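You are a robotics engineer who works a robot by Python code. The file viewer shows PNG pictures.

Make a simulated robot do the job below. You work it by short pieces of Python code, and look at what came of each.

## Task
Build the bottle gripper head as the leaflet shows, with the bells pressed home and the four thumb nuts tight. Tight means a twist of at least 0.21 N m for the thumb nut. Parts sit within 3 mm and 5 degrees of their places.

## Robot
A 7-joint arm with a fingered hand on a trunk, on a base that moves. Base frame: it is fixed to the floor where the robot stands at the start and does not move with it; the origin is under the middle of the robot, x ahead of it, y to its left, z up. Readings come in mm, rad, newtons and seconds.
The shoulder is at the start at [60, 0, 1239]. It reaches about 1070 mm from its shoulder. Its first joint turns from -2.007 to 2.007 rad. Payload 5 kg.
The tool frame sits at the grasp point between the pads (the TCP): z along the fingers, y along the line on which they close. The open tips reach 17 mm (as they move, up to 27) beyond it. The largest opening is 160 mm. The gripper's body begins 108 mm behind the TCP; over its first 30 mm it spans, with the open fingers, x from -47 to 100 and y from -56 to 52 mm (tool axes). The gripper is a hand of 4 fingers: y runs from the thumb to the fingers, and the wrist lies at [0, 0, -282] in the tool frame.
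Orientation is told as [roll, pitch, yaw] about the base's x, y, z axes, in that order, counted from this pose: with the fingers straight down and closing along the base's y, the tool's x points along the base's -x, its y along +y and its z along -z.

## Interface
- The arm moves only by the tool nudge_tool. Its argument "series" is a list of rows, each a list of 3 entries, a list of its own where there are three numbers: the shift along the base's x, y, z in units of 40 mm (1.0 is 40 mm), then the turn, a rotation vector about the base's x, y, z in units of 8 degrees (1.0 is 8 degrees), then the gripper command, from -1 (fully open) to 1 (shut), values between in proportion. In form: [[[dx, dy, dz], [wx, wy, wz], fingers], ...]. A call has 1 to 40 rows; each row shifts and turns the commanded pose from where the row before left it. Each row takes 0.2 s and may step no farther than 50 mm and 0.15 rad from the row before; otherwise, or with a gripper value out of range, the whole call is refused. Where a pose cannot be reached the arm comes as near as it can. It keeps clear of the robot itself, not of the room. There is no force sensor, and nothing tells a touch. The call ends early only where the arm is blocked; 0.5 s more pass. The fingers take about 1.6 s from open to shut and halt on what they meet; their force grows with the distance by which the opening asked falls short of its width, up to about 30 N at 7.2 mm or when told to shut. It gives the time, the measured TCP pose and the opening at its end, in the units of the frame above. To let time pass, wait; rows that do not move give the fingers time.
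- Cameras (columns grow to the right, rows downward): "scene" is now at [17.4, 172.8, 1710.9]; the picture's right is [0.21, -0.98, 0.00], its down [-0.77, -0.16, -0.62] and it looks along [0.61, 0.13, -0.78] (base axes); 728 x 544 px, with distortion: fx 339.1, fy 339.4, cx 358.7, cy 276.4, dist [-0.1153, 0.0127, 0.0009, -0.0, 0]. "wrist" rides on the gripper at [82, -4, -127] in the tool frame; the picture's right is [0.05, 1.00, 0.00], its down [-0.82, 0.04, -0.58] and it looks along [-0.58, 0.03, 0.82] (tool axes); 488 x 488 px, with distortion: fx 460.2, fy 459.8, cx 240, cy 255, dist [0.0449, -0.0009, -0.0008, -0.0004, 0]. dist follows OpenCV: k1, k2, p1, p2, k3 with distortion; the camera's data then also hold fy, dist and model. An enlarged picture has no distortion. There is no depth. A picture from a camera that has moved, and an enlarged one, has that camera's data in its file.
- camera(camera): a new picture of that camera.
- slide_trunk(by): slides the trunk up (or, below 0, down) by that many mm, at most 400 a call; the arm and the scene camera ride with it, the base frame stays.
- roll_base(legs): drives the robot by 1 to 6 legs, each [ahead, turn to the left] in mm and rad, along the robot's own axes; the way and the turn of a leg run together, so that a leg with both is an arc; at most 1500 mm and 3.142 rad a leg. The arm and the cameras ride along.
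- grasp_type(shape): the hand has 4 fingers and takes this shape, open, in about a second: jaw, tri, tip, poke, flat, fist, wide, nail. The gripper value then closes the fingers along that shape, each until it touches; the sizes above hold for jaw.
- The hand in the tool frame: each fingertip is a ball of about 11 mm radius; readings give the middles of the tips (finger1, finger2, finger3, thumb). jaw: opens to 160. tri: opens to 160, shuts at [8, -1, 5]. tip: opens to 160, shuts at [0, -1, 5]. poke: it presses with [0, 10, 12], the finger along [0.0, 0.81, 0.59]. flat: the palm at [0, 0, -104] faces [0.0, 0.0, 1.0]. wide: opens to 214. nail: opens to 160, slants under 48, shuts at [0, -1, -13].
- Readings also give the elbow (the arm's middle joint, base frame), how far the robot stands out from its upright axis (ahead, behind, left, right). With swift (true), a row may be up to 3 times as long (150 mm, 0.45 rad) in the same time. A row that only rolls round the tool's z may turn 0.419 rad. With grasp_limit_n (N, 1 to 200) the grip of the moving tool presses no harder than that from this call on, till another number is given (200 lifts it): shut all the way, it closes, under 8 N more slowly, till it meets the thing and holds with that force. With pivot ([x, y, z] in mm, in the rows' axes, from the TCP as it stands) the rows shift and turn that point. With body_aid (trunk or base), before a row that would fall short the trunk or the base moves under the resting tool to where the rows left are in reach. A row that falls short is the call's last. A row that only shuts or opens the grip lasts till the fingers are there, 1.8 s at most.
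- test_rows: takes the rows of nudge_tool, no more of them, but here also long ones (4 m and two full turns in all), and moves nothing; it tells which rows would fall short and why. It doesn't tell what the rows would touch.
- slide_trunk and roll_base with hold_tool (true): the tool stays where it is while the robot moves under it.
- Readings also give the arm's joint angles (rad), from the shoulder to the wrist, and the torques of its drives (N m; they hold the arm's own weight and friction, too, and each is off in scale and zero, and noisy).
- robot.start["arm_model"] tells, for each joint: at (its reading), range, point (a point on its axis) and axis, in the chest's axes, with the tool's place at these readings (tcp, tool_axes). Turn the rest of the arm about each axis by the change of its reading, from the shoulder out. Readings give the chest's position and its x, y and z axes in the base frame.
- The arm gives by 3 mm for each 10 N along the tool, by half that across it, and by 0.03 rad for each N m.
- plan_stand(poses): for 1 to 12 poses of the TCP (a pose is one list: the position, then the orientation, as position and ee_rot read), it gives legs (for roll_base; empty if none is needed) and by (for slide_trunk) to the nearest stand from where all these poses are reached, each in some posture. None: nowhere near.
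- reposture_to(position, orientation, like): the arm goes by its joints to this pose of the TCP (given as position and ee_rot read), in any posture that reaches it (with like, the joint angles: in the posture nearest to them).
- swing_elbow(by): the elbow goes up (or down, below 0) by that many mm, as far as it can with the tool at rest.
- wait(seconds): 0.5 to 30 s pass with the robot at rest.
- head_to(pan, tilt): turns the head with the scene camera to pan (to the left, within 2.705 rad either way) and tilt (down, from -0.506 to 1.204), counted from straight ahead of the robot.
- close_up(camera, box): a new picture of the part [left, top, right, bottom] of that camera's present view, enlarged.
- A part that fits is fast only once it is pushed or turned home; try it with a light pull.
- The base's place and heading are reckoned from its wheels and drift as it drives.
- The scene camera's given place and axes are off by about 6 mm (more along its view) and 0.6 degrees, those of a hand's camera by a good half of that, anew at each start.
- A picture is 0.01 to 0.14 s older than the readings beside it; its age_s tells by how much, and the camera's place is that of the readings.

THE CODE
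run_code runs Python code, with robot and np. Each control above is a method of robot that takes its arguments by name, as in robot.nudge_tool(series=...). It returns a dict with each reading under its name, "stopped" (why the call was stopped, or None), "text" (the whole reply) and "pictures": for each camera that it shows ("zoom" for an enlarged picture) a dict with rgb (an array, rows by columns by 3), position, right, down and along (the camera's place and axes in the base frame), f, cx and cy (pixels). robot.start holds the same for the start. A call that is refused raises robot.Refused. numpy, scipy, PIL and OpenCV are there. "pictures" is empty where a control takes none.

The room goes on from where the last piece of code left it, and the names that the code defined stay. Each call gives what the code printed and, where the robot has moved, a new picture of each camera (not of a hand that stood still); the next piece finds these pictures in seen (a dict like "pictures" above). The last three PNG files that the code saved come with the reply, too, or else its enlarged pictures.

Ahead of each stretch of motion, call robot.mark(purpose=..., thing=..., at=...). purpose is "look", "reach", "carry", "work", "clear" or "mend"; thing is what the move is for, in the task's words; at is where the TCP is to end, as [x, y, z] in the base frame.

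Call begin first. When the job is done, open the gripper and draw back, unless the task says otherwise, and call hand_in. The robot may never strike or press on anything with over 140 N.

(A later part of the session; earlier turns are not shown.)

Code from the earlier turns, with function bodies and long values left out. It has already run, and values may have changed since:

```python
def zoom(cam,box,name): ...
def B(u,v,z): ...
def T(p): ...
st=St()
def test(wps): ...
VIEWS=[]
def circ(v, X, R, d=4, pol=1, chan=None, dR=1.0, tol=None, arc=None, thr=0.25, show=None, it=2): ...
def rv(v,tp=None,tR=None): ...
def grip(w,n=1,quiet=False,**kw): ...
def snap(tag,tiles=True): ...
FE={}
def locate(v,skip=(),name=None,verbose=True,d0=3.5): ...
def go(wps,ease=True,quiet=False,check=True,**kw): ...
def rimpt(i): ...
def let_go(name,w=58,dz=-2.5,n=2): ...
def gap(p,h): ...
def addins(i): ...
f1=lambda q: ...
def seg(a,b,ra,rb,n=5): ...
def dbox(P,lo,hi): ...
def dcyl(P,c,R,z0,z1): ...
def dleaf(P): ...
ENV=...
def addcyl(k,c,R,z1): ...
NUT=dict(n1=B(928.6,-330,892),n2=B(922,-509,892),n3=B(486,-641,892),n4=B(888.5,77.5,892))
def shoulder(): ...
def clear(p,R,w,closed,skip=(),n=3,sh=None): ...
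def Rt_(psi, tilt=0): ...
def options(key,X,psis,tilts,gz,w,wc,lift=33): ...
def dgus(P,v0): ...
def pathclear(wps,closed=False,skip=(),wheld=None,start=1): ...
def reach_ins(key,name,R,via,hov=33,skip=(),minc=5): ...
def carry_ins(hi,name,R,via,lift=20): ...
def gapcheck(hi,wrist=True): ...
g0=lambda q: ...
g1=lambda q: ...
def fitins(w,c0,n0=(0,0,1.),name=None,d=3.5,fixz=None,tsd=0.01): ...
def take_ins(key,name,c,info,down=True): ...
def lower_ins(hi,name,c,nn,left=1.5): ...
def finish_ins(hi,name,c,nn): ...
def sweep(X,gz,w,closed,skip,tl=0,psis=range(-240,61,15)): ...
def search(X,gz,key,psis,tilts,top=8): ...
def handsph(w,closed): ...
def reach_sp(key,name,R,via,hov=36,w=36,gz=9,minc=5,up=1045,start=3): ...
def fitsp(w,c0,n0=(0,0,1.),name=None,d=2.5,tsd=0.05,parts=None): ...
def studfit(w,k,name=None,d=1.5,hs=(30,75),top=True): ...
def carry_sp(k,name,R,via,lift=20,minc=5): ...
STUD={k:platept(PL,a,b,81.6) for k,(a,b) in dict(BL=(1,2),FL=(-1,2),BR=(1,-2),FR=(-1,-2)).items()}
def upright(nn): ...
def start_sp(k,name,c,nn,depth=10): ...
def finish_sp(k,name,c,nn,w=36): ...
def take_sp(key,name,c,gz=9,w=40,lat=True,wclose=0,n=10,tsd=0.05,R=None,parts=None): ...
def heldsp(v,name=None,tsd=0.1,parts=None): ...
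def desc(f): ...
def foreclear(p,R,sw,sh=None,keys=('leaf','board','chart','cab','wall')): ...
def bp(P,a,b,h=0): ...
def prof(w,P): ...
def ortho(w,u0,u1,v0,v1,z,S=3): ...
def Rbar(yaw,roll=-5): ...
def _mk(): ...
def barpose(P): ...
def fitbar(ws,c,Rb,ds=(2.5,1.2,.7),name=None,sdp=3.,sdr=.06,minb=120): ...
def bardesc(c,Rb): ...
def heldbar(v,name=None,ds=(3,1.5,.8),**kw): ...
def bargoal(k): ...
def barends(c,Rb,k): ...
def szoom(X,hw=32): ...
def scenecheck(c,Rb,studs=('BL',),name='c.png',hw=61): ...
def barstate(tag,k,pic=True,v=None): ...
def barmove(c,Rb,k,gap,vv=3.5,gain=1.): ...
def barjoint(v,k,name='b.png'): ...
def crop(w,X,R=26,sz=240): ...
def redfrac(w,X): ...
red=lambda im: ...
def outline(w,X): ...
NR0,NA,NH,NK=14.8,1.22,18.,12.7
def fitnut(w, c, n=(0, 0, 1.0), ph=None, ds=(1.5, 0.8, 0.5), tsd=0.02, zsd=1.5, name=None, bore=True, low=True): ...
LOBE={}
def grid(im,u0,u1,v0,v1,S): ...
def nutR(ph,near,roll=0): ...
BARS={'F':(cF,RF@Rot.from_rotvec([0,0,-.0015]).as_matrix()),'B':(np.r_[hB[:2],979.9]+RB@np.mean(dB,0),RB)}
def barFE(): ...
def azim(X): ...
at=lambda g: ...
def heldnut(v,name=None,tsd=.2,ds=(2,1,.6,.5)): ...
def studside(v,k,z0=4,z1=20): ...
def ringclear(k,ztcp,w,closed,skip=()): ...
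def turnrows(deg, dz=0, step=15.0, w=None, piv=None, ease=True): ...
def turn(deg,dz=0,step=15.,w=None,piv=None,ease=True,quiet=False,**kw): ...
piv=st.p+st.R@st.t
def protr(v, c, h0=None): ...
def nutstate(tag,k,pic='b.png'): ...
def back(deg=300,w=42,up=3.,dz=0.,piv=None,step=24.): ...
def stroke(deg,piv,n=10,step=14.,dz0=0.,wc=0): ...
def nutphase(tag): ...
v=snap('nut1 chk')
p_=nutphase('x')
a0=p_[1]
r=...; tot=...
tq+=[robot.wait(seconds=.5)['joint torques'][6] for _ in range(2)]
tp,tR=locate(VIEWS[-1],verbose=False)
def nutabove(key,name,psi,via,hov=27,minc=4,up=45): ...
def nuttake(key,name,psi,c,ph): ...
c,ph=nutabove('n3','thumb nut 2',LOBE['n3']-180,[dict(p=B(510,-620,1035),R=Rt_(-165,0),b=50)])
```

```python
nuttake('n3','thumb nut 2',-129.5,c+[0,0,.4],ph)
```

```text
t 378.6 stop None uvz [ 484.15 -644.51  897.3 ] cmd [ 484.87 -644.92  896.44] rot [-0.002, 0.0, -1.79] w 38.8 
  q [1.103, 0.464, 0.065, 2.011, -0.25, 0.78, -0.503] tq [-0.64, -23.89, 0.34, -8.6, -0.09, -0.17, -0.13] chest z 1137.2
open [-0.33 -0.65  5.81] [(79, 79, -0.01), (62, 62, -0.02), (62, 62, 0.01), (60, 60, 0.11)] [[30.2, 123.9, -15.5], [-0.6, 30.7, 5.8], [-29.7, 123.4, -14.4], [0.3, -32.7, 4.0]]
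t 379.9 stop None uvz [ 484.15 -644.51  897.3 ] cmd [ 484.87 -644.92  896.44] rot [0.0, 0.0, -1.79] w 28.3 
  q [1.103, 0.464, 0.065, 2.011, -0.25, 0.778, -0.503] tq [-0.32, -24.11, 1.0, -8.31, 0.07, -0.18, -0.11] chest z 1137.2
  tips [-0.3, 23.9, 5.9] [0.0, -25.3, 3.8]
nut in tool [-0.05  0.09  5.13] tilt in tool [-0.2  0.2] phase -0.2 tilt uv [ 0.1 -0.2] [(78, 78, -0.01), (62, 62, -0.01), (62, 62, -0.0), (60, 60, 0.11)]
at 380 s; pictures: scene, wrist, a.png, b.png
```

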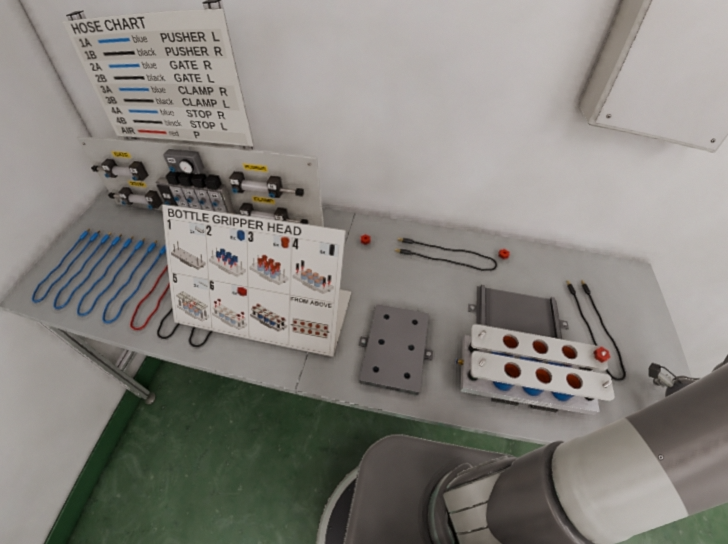

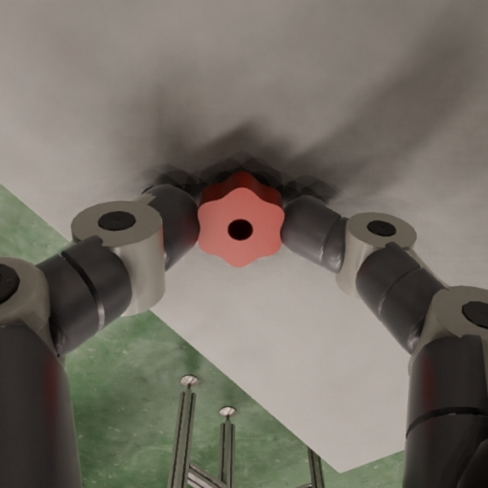

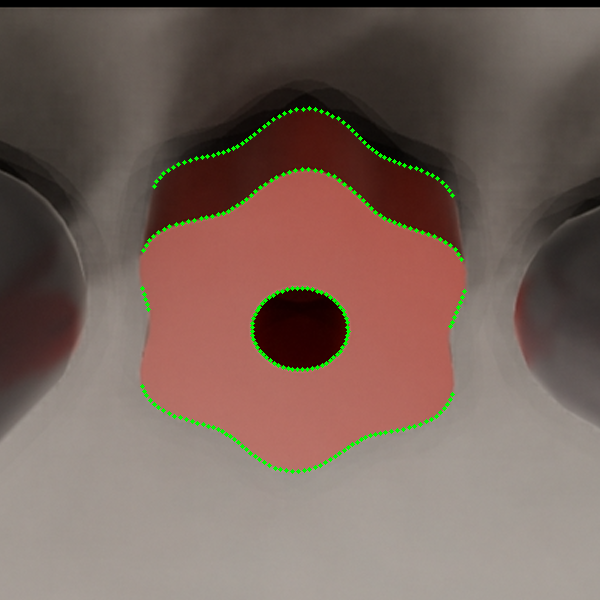

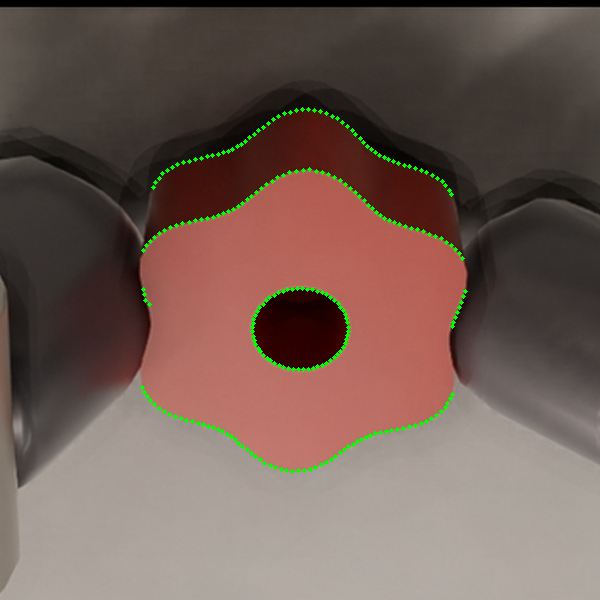

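```python
def nutcarry(k,name,via,dpsi=53,gap=5.5,minc=5):
    h=STUD[k];psi=azim(h)+dpsi;R=Rt_(psi,0);p0=st.p.copy();at=lambda g:h+[0,0,NH+g]-R@(st.t+[1,0,0])
    wps=[dict(p=p0+[0,0,.3],v=.3),dict(p=p0+[0,0,8],v=7),dict(p=p0+[0,0,28],v=18,b=10)]+[dict(x,R=(R if x.get('R') is True else x['R'])) if 'R' in x else x for x in via]+[dict(p=at(26),R=R,b=12),dict(p=at(gap+4),v=16),dict(p=at(gap),v=5)]
    assert pathclear(wps,closed=True,wheld=27,start=4)>minc
    t=test(wps+[dict(p=at(-23))]);assert 'every row' in t['text']
    robot.mark(purpose='carry',thing=name,at=at(-19).tolist())
    r=go(wps,ease=False);v=snap(name+' hover');locate(v,name='a.png');c,nn=heldnut(v,'b.png');print('top',T(c)-T(h),'foot',T(c-NH*nn)-T(h));return c,nn
c,nn=nutcarry('FR','thumb nut 2',[dict(p=B(490,-630,1050),R=Rt_(-55,0),b=45)])
```

```text
clearance [(15.2, ('f2', 'studFR'), 24), (19.2, ('thumb', 'studFR'), 24), (20.1, ('f2', 'table'), 4), (22.1, ('f1', 'table'), 4), (22.1, ('f3', 'table'), 4)] of 24
24 rows
every row is in reach
fingertips at the last pose, as now bent (base frame): [[594.0, -130.0, 1011.0], [671.0, -185.0, 1000.0], [643.0, -96.0, 1010.0], [700.0, -224.0, 1001.0]]
t 385.0 stop None uvz [ 516.63 -494.54 1034.1 ] cmd [ 517.55 -495.68 1030.89] rot [0.0, 0.007, 0.63] w 28.3 
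  q [1.18, 0.03, 0.415, 2.197, -0.309, 1.079, -2.756] tq [-0.03, -14.12, 0.17, -9.79, 0.18, -0.04, -0.13] chest z 1137.2
loc {'front': (70, np.float64(0.04)), 'right': (38, np.float64(0.05)), 'stBR': (54, np.float64(0.19)), 'hF-64': (48, np.float64(0.19)), 'eFb': (19, np.float64(0.13)), 'eFr': (18, np.float64(0.1)), 'eBb': (51, np.float64(0.1))} 
  true-cmd [-0.15  0.75  2.  ] [-8.08 13.92 -7.52] true-prior [ 0.68  0.59 -0.58 -5.08  9.01 -0.64] sd [0.1  0.07 0.08 0.78 0.88 0.7 ]
nut in tool [-0.3   0.2   5.58] tilt in tool [0.4 0.4] phase -0.2 tilt uv [0.4 0.4] [(78, 78, -0.01), (24, 30, 0.01), (62, 62, -0.01), (50, 60, 0.14)]
top [ 0.98  1.06 25.04] foot [0.84 0.93 7.04]
at 385 s; pictures: scene, wrist, a.png, b.png
```

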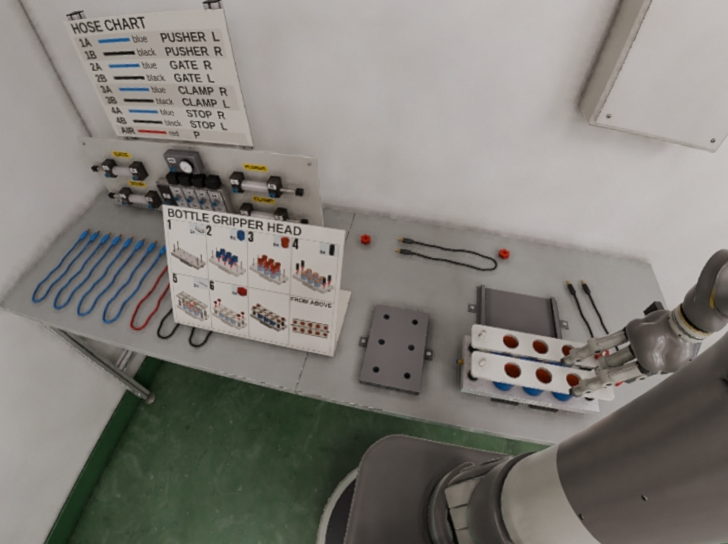

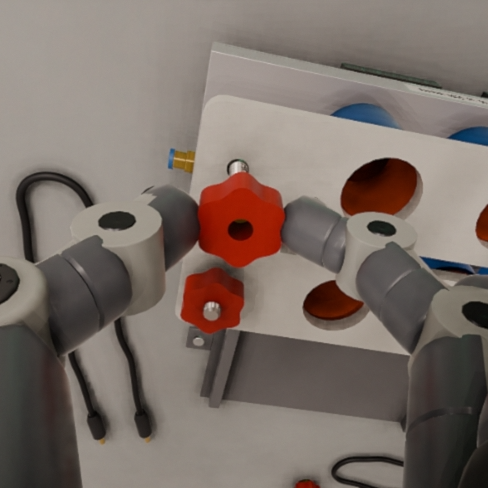

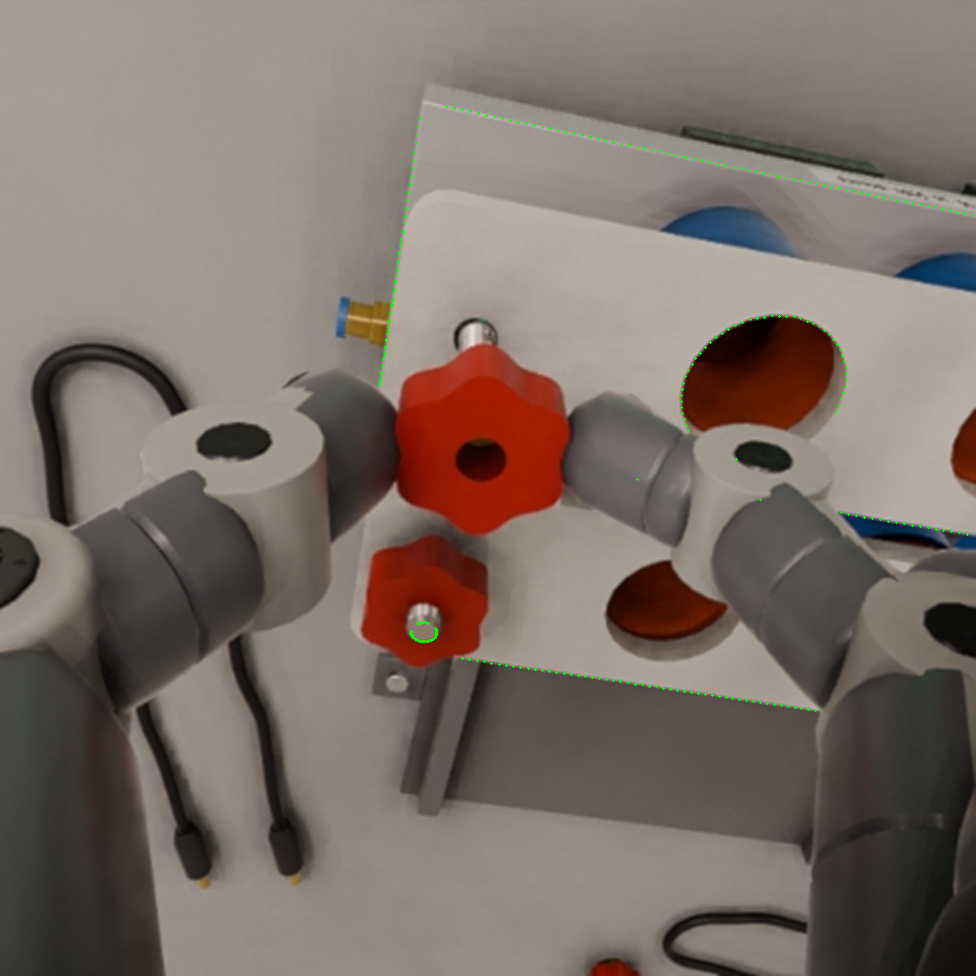

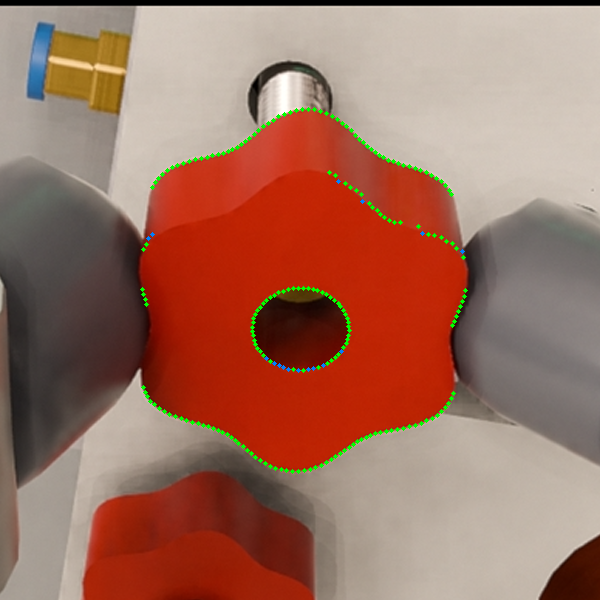

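```python
def barcheck(update=True):
    for k,(c_,R_) in list(BARS.items()):
        E=[]
        for b_ in (64,0,-64):
            X=c_+R_@[0,b_,0];z=szoom(X,61);q=circ(z,X,17.57,d=2.5,pol=1,dR=.3,chan=[0,.5,.5])
            if q and q['frac']>.5: E.append((b_,*(R_.T@(q['X']-X))[:2],q['frac']))
        print(k,np.round(E,2).tolist())
    for k in STUD:
        X=STUD[k];z=szoom(X,61);q=circ(z,X,3,d=2.,pol=0,dR=.25,it=1)
        if q and q['frac']>.5: print('stud',k,np.round(T(q['X'])-T(X),2),round(q['R'],2),round(q['frac'],2))
barcheck()
v=VIEWS[-1];keep=('front','right','left','back','stBR')
locate(v,skip=[k for k in FE if k not in keep],name='a.png');w=rv(v,*v['true'])
for k in 'FB':
    c_,R_,info=fitbar(w,*BARS[k],ds=(2,1,.6),sdp=1,sdr=.002);print(k,np.round(BARS[k][1].T@(c_+R_@[0,-128,0]-BARS[k][0]-BARS[k][1]@[0,-128,0]),2),bardesc(c_,R_),info)
c,nn=heldnut(v);print('foot',T(c-NH*nn)-T(STUD['FR']))
```

```text
F [[64.0, 0.1, 0.07, 0.94], [0.0, 0.08, 0.09, 0.99], [-64.0, 0.04, 0.06, 0.63]]
B [[64.0, 1.32, 0.98, 0.95], [0.0, 1.29, 0.95, 0.99], [-64.0, 1.36, 1.01, 0.55]]
stud BL [0.4  0.13 0.  ] 2.94 0.75
stud FL [0.47 0.18 0.  ] 3.02 0.71
stud BR [0.15 0.1  0.  ] 3.04 0.98
stud FR [-1.28  0.41  0.  ] 2.93 0.55
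loc {'front': (70, np.float64(0.02)), 'right': (38, np.float64(0.04)), 'stBR': (53, np.float64(0.05))} 
  true-cmd [-1.33  0.39  2.58] [-0.68  6.8  -6.83] true-prior [-0.21 -0.27  0.01  2.3   1.87  0.05] sd [0.25 0.18 0.15 1.68 2.06 1.04]
F [-0.85 -0.23  1.53] ([514.56, -368.49, 980.75], [-0.3, 0.16, 0.49]) {('c', -128): (15, 21, 0.06), ('c', -64): (65, 67, 0.01), ('c', 0): (20, 21, 0.02), ('b', -1): (23, 24, 0.05), ('a', 1): (18, 18, -0.02)}
B [ 1.22  1.   -0.38] ([579.95, -366.06, 980.18], [0.3, 0.1, 0.79]) {('c', -64): (63, 63, 0.05), ('a', -1): (9, 11, 0.01), ('b', -1): (23, 24, -0.01), ('a', 1): (50, 50, -0.02)}
nut in tool [-0.3   0.2   5.58] tilt in tool [0.4 0.4] phase -0.2 tilt uv [-0.1  0.2] [(78, 78, -0.01), (24, 30, 0.01), (62, 62, -0.01), (50, 60, 0.14)]
foot [-0.11  0.65  7.63]
at 385 s; pictures: a.png
```

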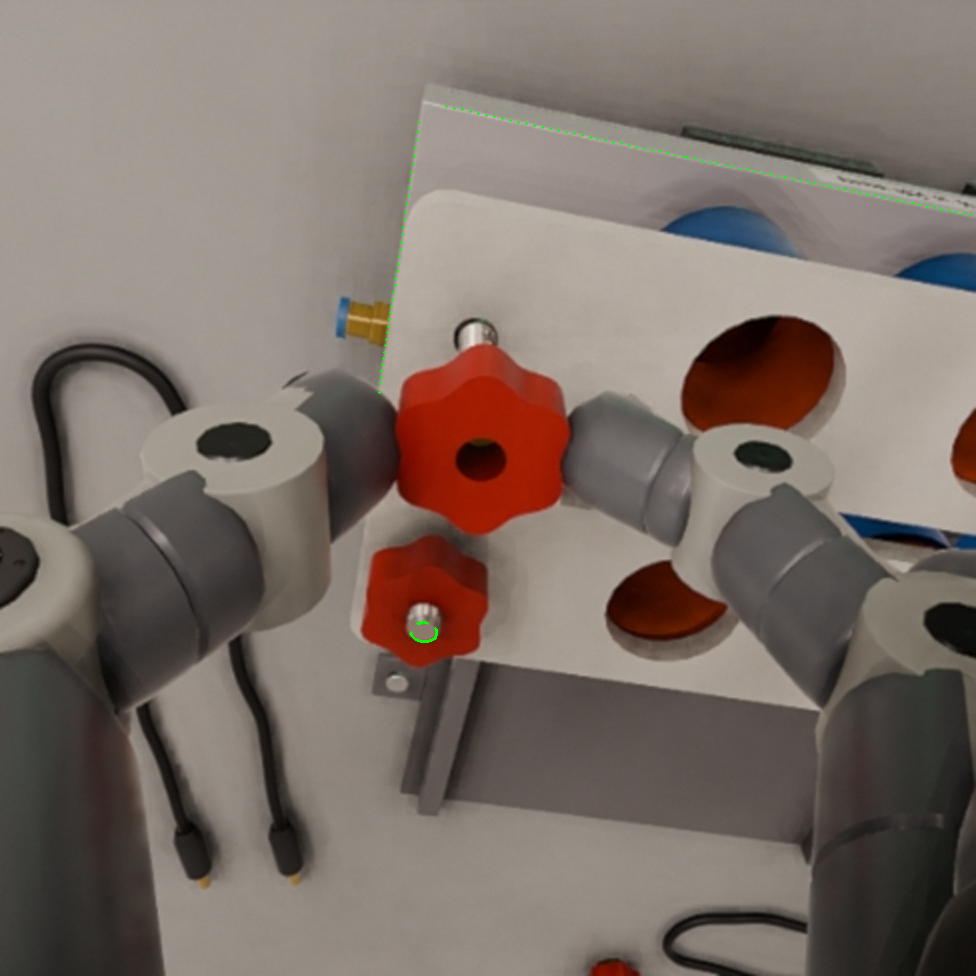

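```python
BARS['B']=(BARS['B'][0]+BARS['B'][1]@[1.25,.92,0],BARS['B'][1]);barFE()
locate(v,name='a.png');c,nn=heldnut(v);print('foot',T(c-NH*nn)-T(STUD['FR']))
def nutslide(k,name,c,nn):
    h=STUD[k];e=h-(c-NH*nn);g=-e[2];e[2]=0;p0=st.p.copy()
    r=go([dict(p=p0+e+[0,0,-g+2.5],v=3),dict(p=p0+e+[0,0,-g-4],v=2.4)],ease=False);t0=st.t.copy()
    v=snap(name+' start');locate(v,verbose=False);c,nn=heldnut(v,'b.png');f=T(c-NH*nn)-T(h);print('foot',f)
    assert f[2]<-2.5 and abs(st.t[2]-t0[2])<.5 and np.abs(f[:2]).max()<1.6,'did not enter'
    e=h-(c-NH*.5*nn);e[2]=0;p0=st.p.copy();dz=-19.2-f[2]
    r=go([dict(p=p0+e*.7+[0,0,dz+3],v=5),dict(p=p0+e*.7+[0,0,dz-1.5],v=2.3)],ease=False)
    v,c,nn=nutstate(name+' on',k);return c,nn
c,nn=nutslide('FR','thumb nut 2',c,nn)
```

```text
loc {'right': (38, np.float64(0.07)), 'stBR': (53, np.float64(0.06)), 'hF-64': (48, np.float64(0.09)), 'eFb': (20, np.float64(0.09)), 'eFr': (18, np.float64(0.11)), 'hB-64': (51, np.float64(0.12)), 'eBb': (52, np.float64(0.08)), 'eBr': (17, np.float64(0.11))} 
  true-cmd [-1.22  0.68  1.92] [-0.29  0.76 -8.97] true-prior [-0.24  0.04 -0.65  2.67 -4.19 -2.09] sd [0.1  0.07 0.12 0.75 1.09 0.64]
nut in tool [-0.3   0.2   5.58] tilt in tool [0.4 0.4] phase -0.2 tilt uv [-0.4  0.3] [(78, 78, -0.01), (24, 30, 0.01), (62, 62, -0.01), (50, 60, 0.14)]
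foot [0.13 0.88 6.97]
t 386.4 stop None uvz [ 517.   -494.06 1023.7 ] cmd [ 517.42 -496.56 1019.93] rot [0.0, 0.007, 0.63] w 28.3 
  q [1.178, 0.045, 0.414, 2.21, -0.307, 1.045, -2.74] tq [-0.76, -13.69, 0.75, -9.92, -0.01, -0.03, -0.06] chest z 1137.2
nut in tool [-0.18  0.16  5.47] tilt in tool [1.2 0.2] phase -0.5 tilt uv [-1.7  0.2] [(78, 78, -0.01), (27, 32, 0.01), (62, 62, -0.02), (48, 60, 0.13)]
foot [ 3.6   0.62 -7.21]
Traceback (most recent call last):
  File "code200", line 11, in <module>
    c,nn=nutslide('FR','thumb nut 2',c,nn)
         ~~~~~~~~^^^^^^^^^^^^^^^^^^^^^^^^^
  File "code200", line 7, in nutslide
    assert f[2]<-2.5 and abs(st.t[2]-t0[2])<.5 and np.abs(f[:2]).max()<1.6,'did not enter'
           ^^^^^^^^^^^^^^^^^^^^^^^^^^^^^^^^^^^^^^^^^^^^^^^^^^^^^^^^^^^^^^^
AssertionError: did not enter
at 386 s; pictures: scene, wrist, a.png, b.png
```

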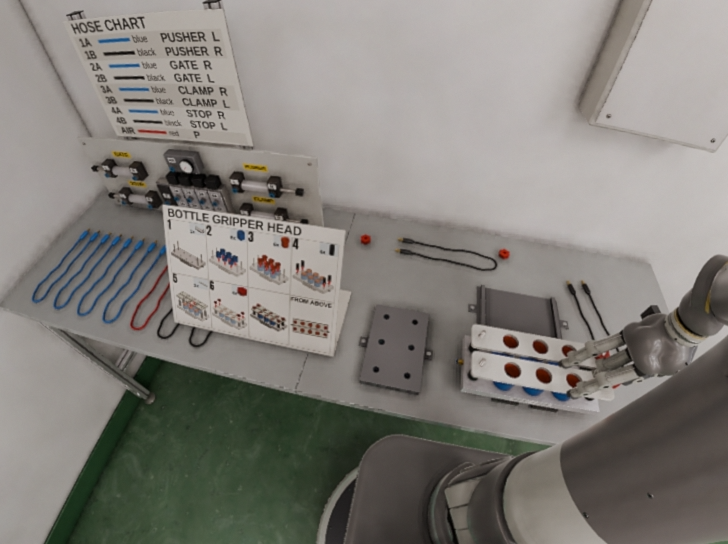

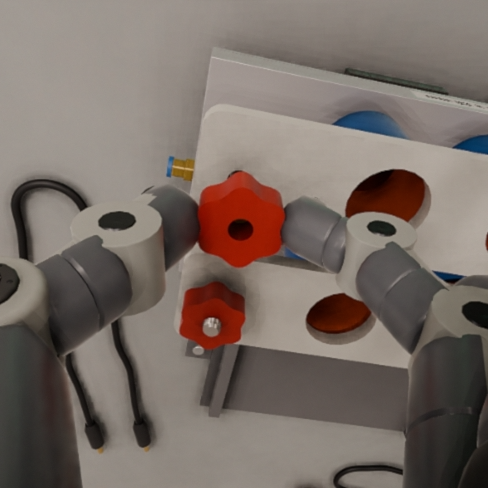

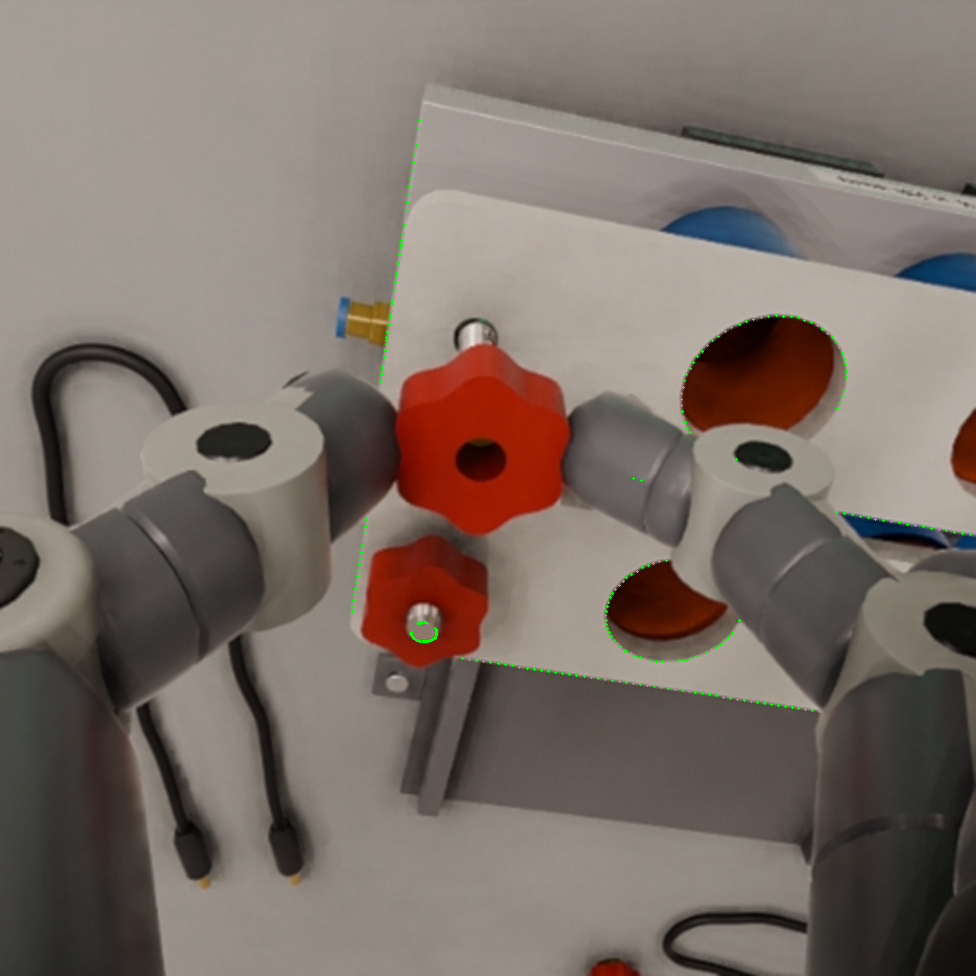

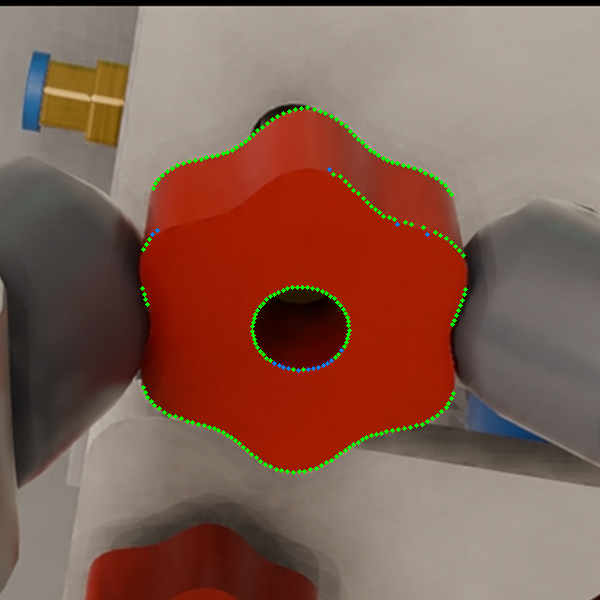

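```python
v=VIEWS[-1];locate(v,name='b.png');locate(v,skip=[k for k in FE if k not in keep],name='a.png');c,nn=heldnut(v);print('foot',T(c-NH*nn)-T(STUD['FR']))
locate(v,skip=['front','right'],d0=2.);c,nn=heldnut(v);print('foot',T(c-NH*nn)-T(STUD['FR']))
```

```text
loc {'front': (64, np.float64(0.15)), 'right': (38, np.float64(0.12)), 'stBR': (62, np.float64(0.19)), 'eFf': (49, np.float64(0.12)), 'eFr': (16, np.float64(0.03)), 'eBb': (47, np.float64(0.08)), 'eBr': (20, np.float64(0.21))} 
  true-cmd [ 2.04  1.33 -1.41] [ 0.88 -9.41 -9.51] true-prior [  2.45   1.03  -4.36   3.39 -13.68  -1.43] sd [0.07 0.05 0.09 0.77 0.9  0.66]
loc {'front': (64, np.float64(0.04)), 'right': (39, np.float64(0.06)), 'stBR': (60, np.float64(0.13))} 
  true-cmd [ 3.14  1.49 -1.62] [-4.2  -1.22 -7.94] true-prior [ 3.36  1.68 -4.58 -1.65 -5.46  0.15] sd [0.21 0.15 0.13 1.66 2.09 1.02]
nut in tool [-0.18  0.16  5.47] tilt in tool [1.2 0.2] phase -0.5 tilt uv [-1.2  0.2] [(78, 78, -0.01), (27, 32, 0.01), (62, 62, -0.02), (48, 60, 0.13)]
foot [ 4.48  0.77 -7.44]
loc {'stBR': (61, np.float64(0.07)), 'hF-64': (45, np.float64(0.09)), 'eFr': (15, np.float64(0.12)), 'hB-64': (55, np.float64(0.14)), 'eBb': (48, np.float64(0.05)), 'eBf': (21, np.float64(0.05)), 'eBr': (20, np.float64(0.12))} 
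  true-cmd [-1.54  1.19  3.03] [ -1.7   -0.15 -10.38] true-prior [-0.67 -0.72  0.07  0.85 -4.4  -2.3 ] sd [0.1  0.06 0.13 0.94 1.19 0.72]
nut in tool [-0.18  0.16  5.47] tilt in tool [1.2 0.2] phase -0.5 tilt uv [-1.2  0.1] [(78, 78, -0.01), (27, 32, 0.01), (62, 62, -0.02), (48, 60, 0.13)]
foot [-0.2   0.54 -2.78]
at 386 s; pictures: b.png, a.png
```

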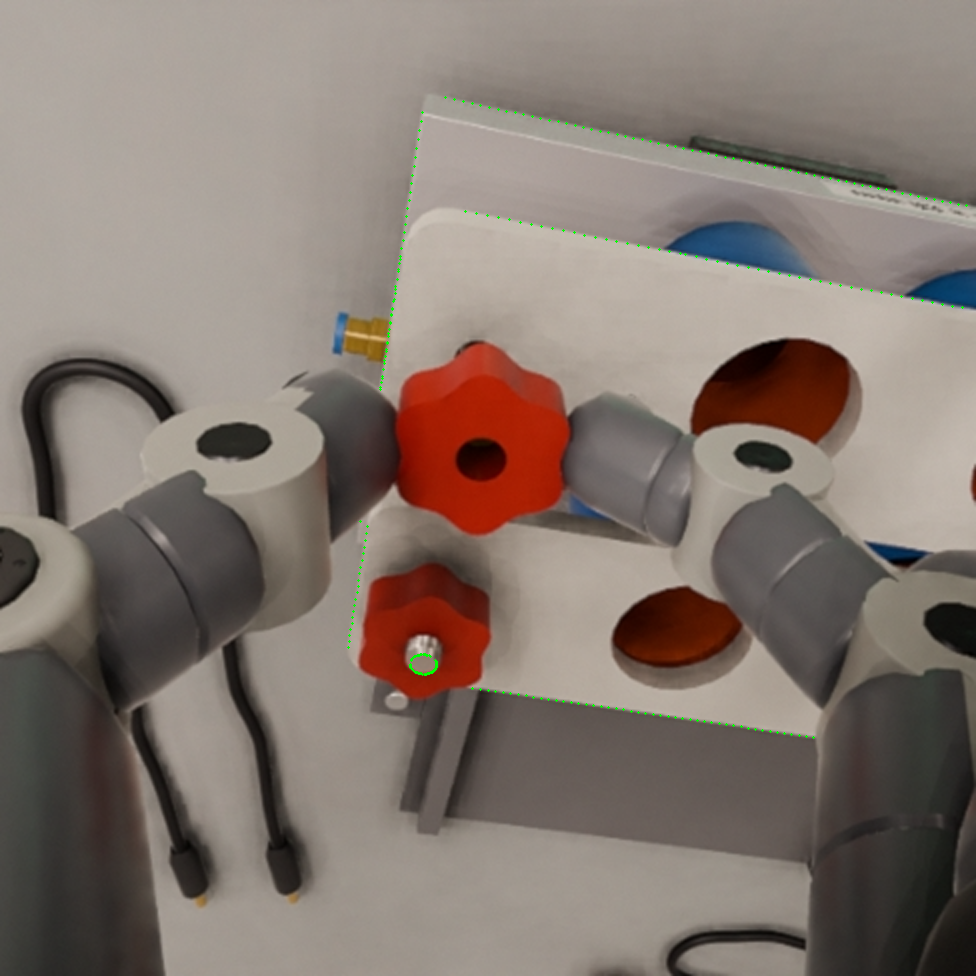

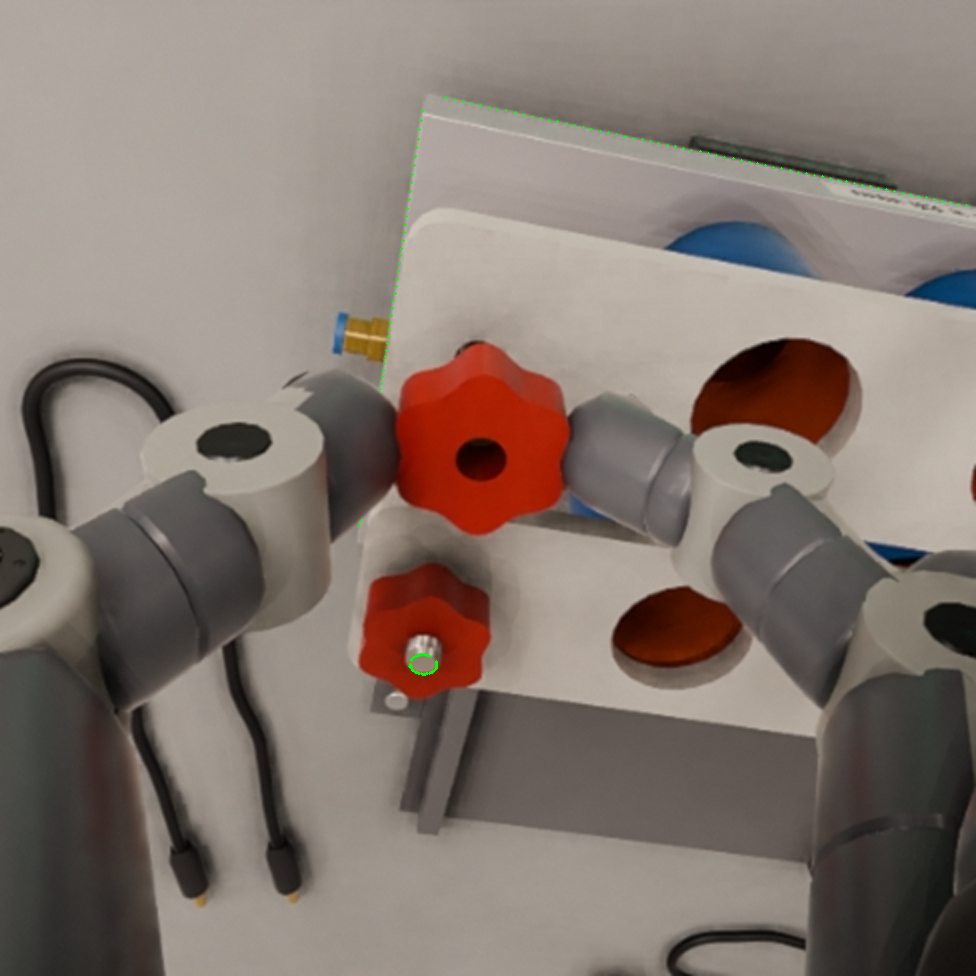

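```python
for k in ('front','back','left','right'): FE.pop(k)
locate.__defaults__=((),None,True,2.5)
def nutdown(k,name,c,nn):
    h=STUD[k];f=T(c-NH*nn)-T(h);e=h-(c-NH*.5*nn);e[2]=0;p0=st.p.copy();dz=-19.2-f[2]
    r=go([dict(p=p0+e*.7+[0,0,-3],v=3),dict(p=p0+e*.7+[0,0,dz+3],v=5),dict(p=p0+e*.7+[0,0,dz-1.5],v=2.3)],ease=False)
    v,c,nn=nutstate(name+' on',k);return c,nn
c,nn=nutdown('FR','thumb nut 2',c,nn);locate(VIEWS[-1],name='a.png')
```

```text
t 388.1 stop None uvz [ 516.9  -494.68 1006.7 ] cmd [ 517.69 -496.95 1002.01] rot [0.002, 0.003, 0.639] w 28.2 
  q [1.169, 0.079, 0.412, 2.225, -0.309, 0.991, -2.712] tq [-0.46, -13.82, 0.8, -9.18, 0.16, 0.01, -0.11] chest z 1137.3
nut in tool [0.1  0.39 4.91] tilt in tool [0.6 0.3] phase -0.3 tilt uv [-0.6  0.1] [(78, 78, 0.01), (24, 35, -0.01), (62, 62, -0.01), (57, 60, 0.13)]
   foot [  0.58   0.07 -19.19] true-cmd [-0.55  0.91  3.98] stud out (59, 0.77, 3.0) j7 None
loc {'stBR': (61, np.float64(0.06)), 'stFR': (68, np.float64(0.06)), 'hF-64': (42, np.float64(0.08)), 'eFb': (16, np.float64(0.02)), 'hB-64': (72, np.float64(0.1)), 'eBb': (46, np.float64(0.06)), 'eBf': (35, np.float64(0.06))} 
  true-cmd [-0.55  0.91  3.98] [1.38 0.78 1.56] true-prior [ 0.43 -0.58 -0.16  1.55 -2.62 -0.  ] sd [0.08 0.08 0.15 0.92 0.91 0.81]
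at 388 s; pictures: scene, wrist, b.png, a.png
```

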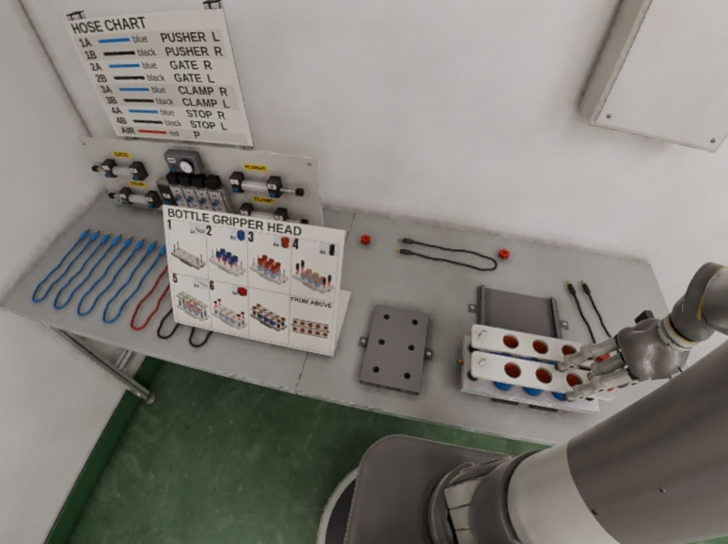

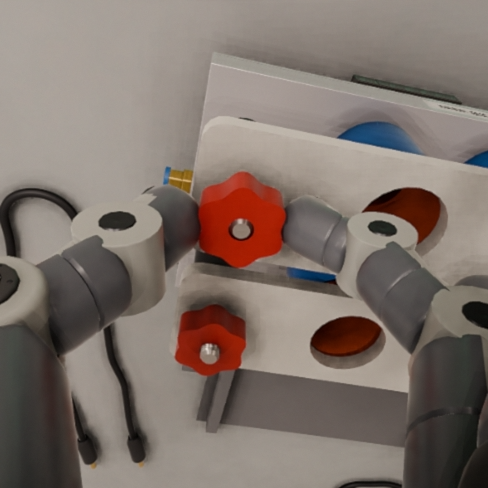

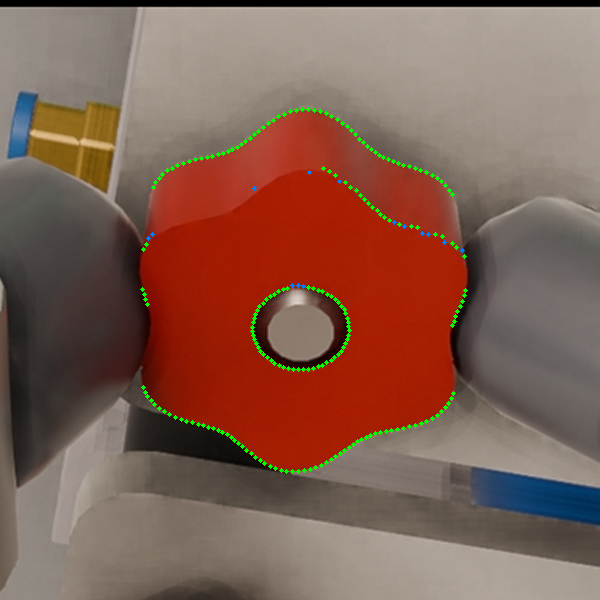

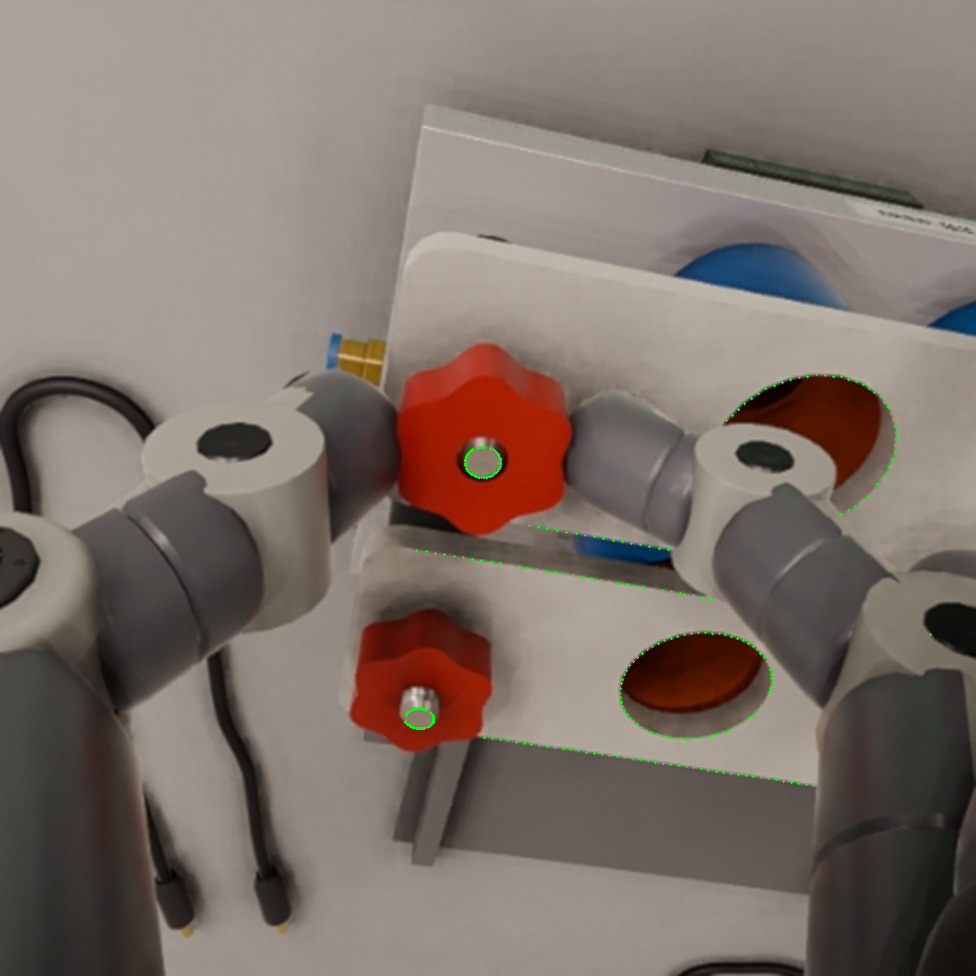

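```python
robot.mark(purpose='work',thing='thumb nut 2',at=(st.p-[0,0,3]).tolist())
piv=st.p+st.R@(st.t+[.5,-.2,0]);TOT=0
r=turn(-315,-.6,step=14,piv=piv);p_=nutphase('nut2 turn');print(p_,r['joint angles'][6],r['joint torques'][6]);TOT+=315+p_[0]
assert p_[3][1]>1.4,'no advance'
```

```text
t 393.3 stop None uvz [ 517.35 -494.24 1005.1 ] cmd [ 517.57 -496.48 1001.41] rot [0.001, 0.006, 1.418] w 27.4 
  q [0.92, 0.072, 0.155, 2.231, -0.281, 0.983, 2.773] tq [-0.77, -15.72, 0.17, -10.41, -0.33, -0.52, -0.14] chest z 1137.4
(np.float64(-4.3), np.float64(-94.1), array([-0.2,  0.7,  5.3]), (59, 1.96, 2.99)) 2.773 -0.14
at 393 s; pictures: scene, wrist, b.png
```

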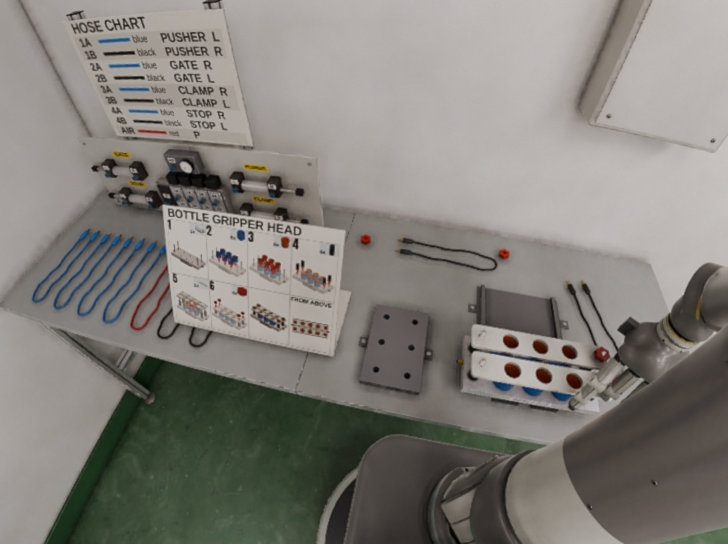

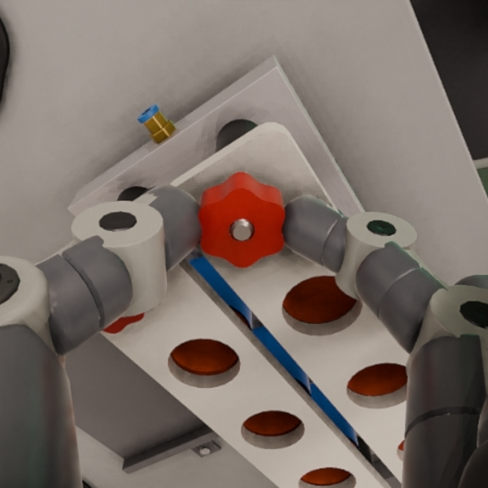

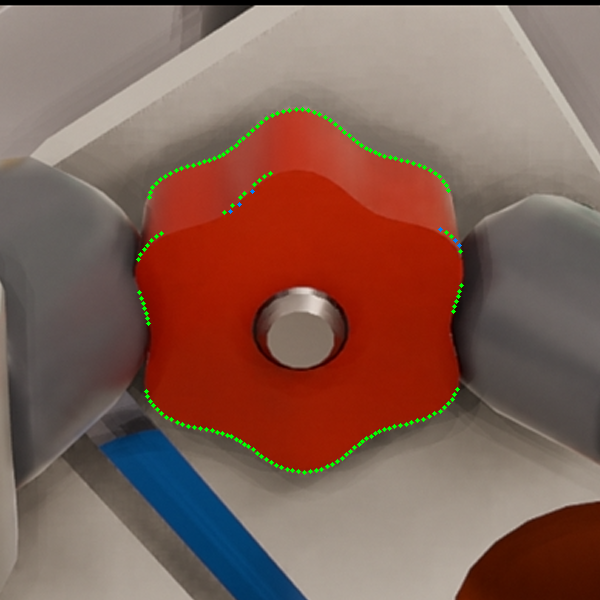

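```python
def regrip(name,piv,dz,ztop=6.2,mult=300,lead=2):
    lag=-np.degrees(st.ph);r=back(mult+lag+lead,piv=piv,dz=dz);st.ph=np.radians(lead);p_=nutphase(name+' back');print('  back',p_,'j7',r['joint angles'][6])
    assert abs(p_[0]-lead)<12 and np.abs(p_[2][:2]).max()<4
    if abs(st.t[2]-ztop)>.9: go([dict(p=st.p-[0,0,st.t[2]-ztop],v=3)],quiet=True);p_=nutphase(name+' back');print('  height',p_)
    return p_
def rundown(name,piv,deg,n=12):
    global TOT
    a=np.degrees(st.ph);r=stroke(deg,piv,n=n);st.ph=np.radians(-6);p_=nutphase(name+' turn');TOT+=deg+p_[0]-a;print('  turned',round(TOT),p_,'j7',r['joint angles'][6],'tq',r['joint torques'][6]);return p_
regrip('nut2',piv,dz=1.2);rundown('nut2',piv,307)
regrip('nut2',piv,dz=0);rundown('nut2',piv,307)
```

```text
t 397.9 stop None uvz [ 517.13 -494.24 1005.2 ] cmd [ 517.67 -497.04 1002.61] rot [0.002, -0.002, 0.486] w 42.6 
  q [1.173, 0.075, 0.41, 2.229, -0.3, 0.984, -2.567] tq [-0.76, -13.88, 0.74, -9.22, 0.17, -0.03, -0.06] chest z 1136.8
  back (np.float64(2.1), np.float64(-154.2), array([0.3, 0.6, 5.7]), (60, 1.85, 2.99)) j7 -2.567
t 403.7 stop None uvz [ 517.39 -495.27 1005.5 ] cmd [ 517.58 -496.49 1001.54] rot [0.005, 0.0, 1.404] w 26.1 
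  q [0.946, 0.075, 0.18, 2.227, -0.283, 0.99, 2.782] tq [-0.02, -17.73, -1.39, -11.89, -0.97, -1.04, -0.04] chest z 1137.2
  turned 613 (np.float64(-2.9), np.float64(-96.2), array([0.4, 0.2, 5.9]), (60, 3.18, 2.99)) j7 2.782 tq -0.04
t 408.2 stop None uvz [ 518.23 -495.59 1006.2 ] cmd [ 517.66 -497.06 1001.54] rot [0.007, 0.002, 0.451] w 43.1 
  q [1.178, 0.082, 0.414, 2.222, -0.302, 0.993, -2.536] tq [-0.83, -15.31, 0.5, -9.77, 0.04, 0.09, -0.12] chest z 1137.4
  back (np.float64(2.3), np.float64(-156.5), array([1.2, 1.1, 7.1]), (58, 2.86, 2.98)) j7 -2.536
t 414.2 stop None uvz [ 517.89 -494.51 1006.1 ] cmd [ 517.59 -496.51 1000.48] rot [0.006, -0.003, 1.369] w 26.8 
  q [0.789, 0.073, 0.017, 2.227, -0.265, 0.991, 2.796] tq [1.05, -16.22, -2.05, -11.19, -0.98, -0.42, -0.09] chest z 1137.4
  turned 918 (np.float64(0.1), np.float64(-101.3), array([ 0.9, -0. ,  7.8]), (60, 4.19, 2.97)) j7 2.796 tq -0.09
at 414 s; pictures: scene, wrist, b.png
```

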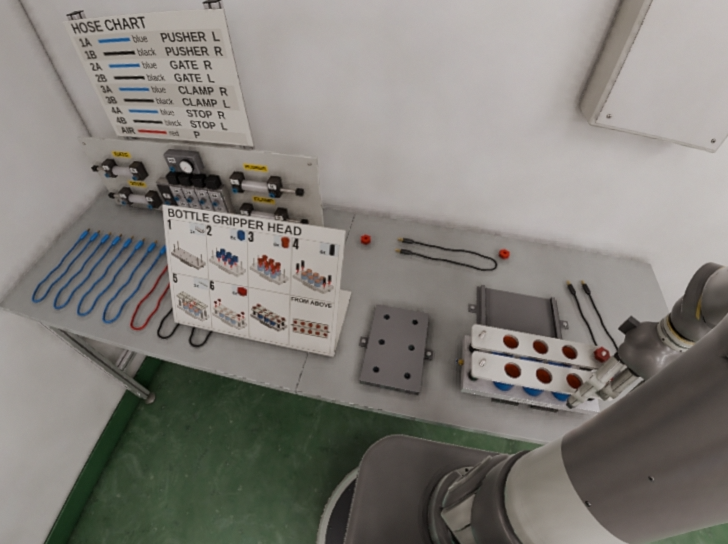

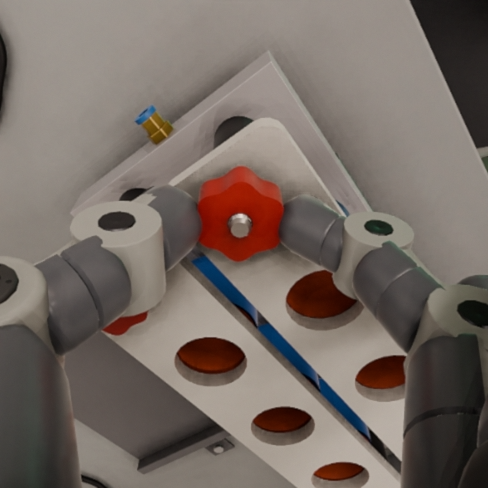

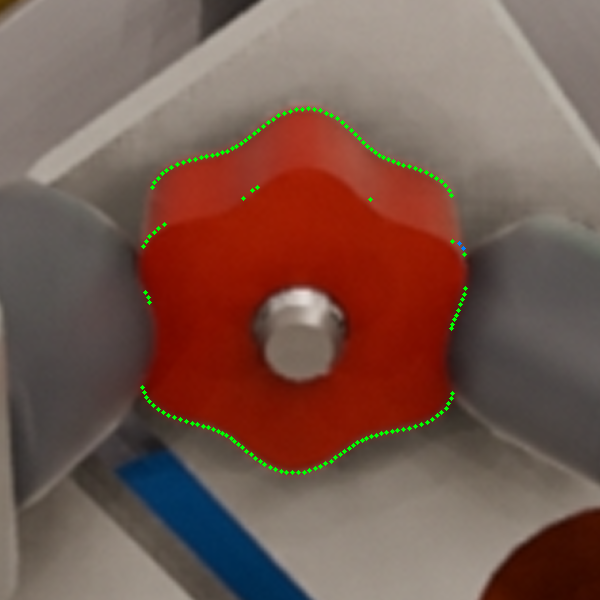

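```python
def tighten(name,piv,dz,first=None,goal=.27):
    global TOT
    p_=regrip(name,piv,dz,ztop=6.3,lead=5);first=first or 1085-TOT+15;a=np.degrees(st.ph)
    r=stroke(first,piv,n=200,step=12);st.ph=np.radians(-10);p_=nutphase(name+' tight');TOT+=first+p_[0]-a;tq=r['joint torques'][6];print('  turned',round(TOT),p_,'j7',r['joint angles'][6],'tq',tq);last=tq
    while not(tq>goal and last>goal-.09) and p_[0]>-21 and r['joint angles'][6]<2.65:
        d_=20 if tq<.17 else 10;a=p_[0];last=tq
        r=turn(-d_,-d_*1.25/360,step=7,piv=piv,ease=False,quiet=True);p_=nutphase(name+' tight');TOT+=d_+p_[0]-a;tq=r['joint torques'][6];print('  turned',round(TOT),p_,'j7',r['joint angles'][6],'tq',tq)
tighten('nut2',piv,dz=-1.8)
```

```text
t 418.9 stop None uvz [ 516.58 -495.08 1004.7 ] cmd [ 517.65 -497.08  998.68] rot [0.0, 0.001, 0.421] w 41.9 
  q [0.902, 0.075, 0.133, 2.229, -0.276, 0.983, -2.524] tq [-0.27, -15.55, 0.19, -9.33, 0.15, -0.01, -0.05] chest z 1137.4
  back (np.float64(5.5), np.float64(-161.8), array([-0.1,  0.8,  6.8]), (60, 3.91, 2.99)) j7 -2.524
t 423.8 stop None uvz [ 515.97 -494.09 1004.3 ] cmd [ 516.49 -496.6   998.04] rot [0.001, 0.002, -2.763] w 24.4 
  q [0.855, 0.068, 0.08, 2.239, -0.264, 0.97, 0.654] tq [0.46, -17.31, -1.0, -11.97, -0.31, -0.89, 0.18] chest z 1137.4
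  turned 1099 (np.float64(4.1), np.float64(17.2), array([0.3, 0.2, 5.9]), (60, 4.23, 3.0)) j7 0.654 tq 0.18
  turned 1107 (np.float64(2.8), np.float64(8.5), array([0.5, 0.3, 5.9]), (60, 4.25, 3.0)) j7 0.833 tq 0.23
  turned 1113 (np.float64(-1.3), np.float64(2.6), array([0.7, 0.4, 6. ]), (60, 4.28, 2.99)) j7 1.009 tq 0.2
  turned 1116 (np.float64(-8.1), np.float64(-0.7), array([1.6, 0.4, 6.1]), (57, 4.42, 2.98)) j7 1.176 tq 0.19
  turned 1119 (np.float64(-15.1), np.float64(-3.7), array([-0.3,  0.3,  6.4]), (59, 4.44, 2.98)) j7 1.349 tq 0.18
  turned 1126 (np.float64(-18.1), np.float64(-10.7), array([-0.9,  0.3,  6.5]), (60, 4.7, 2.99)) j7 1.522 tq 0.3
  turned 1136 (np.float64(-18.9), np.float64(-19.8), array([-1. ,  0.2,  6.4]), (60, 4.5, 2.98)) j7 1.698 tq 0.3
at 428 s; pictures: scene, wrist, b.png
```

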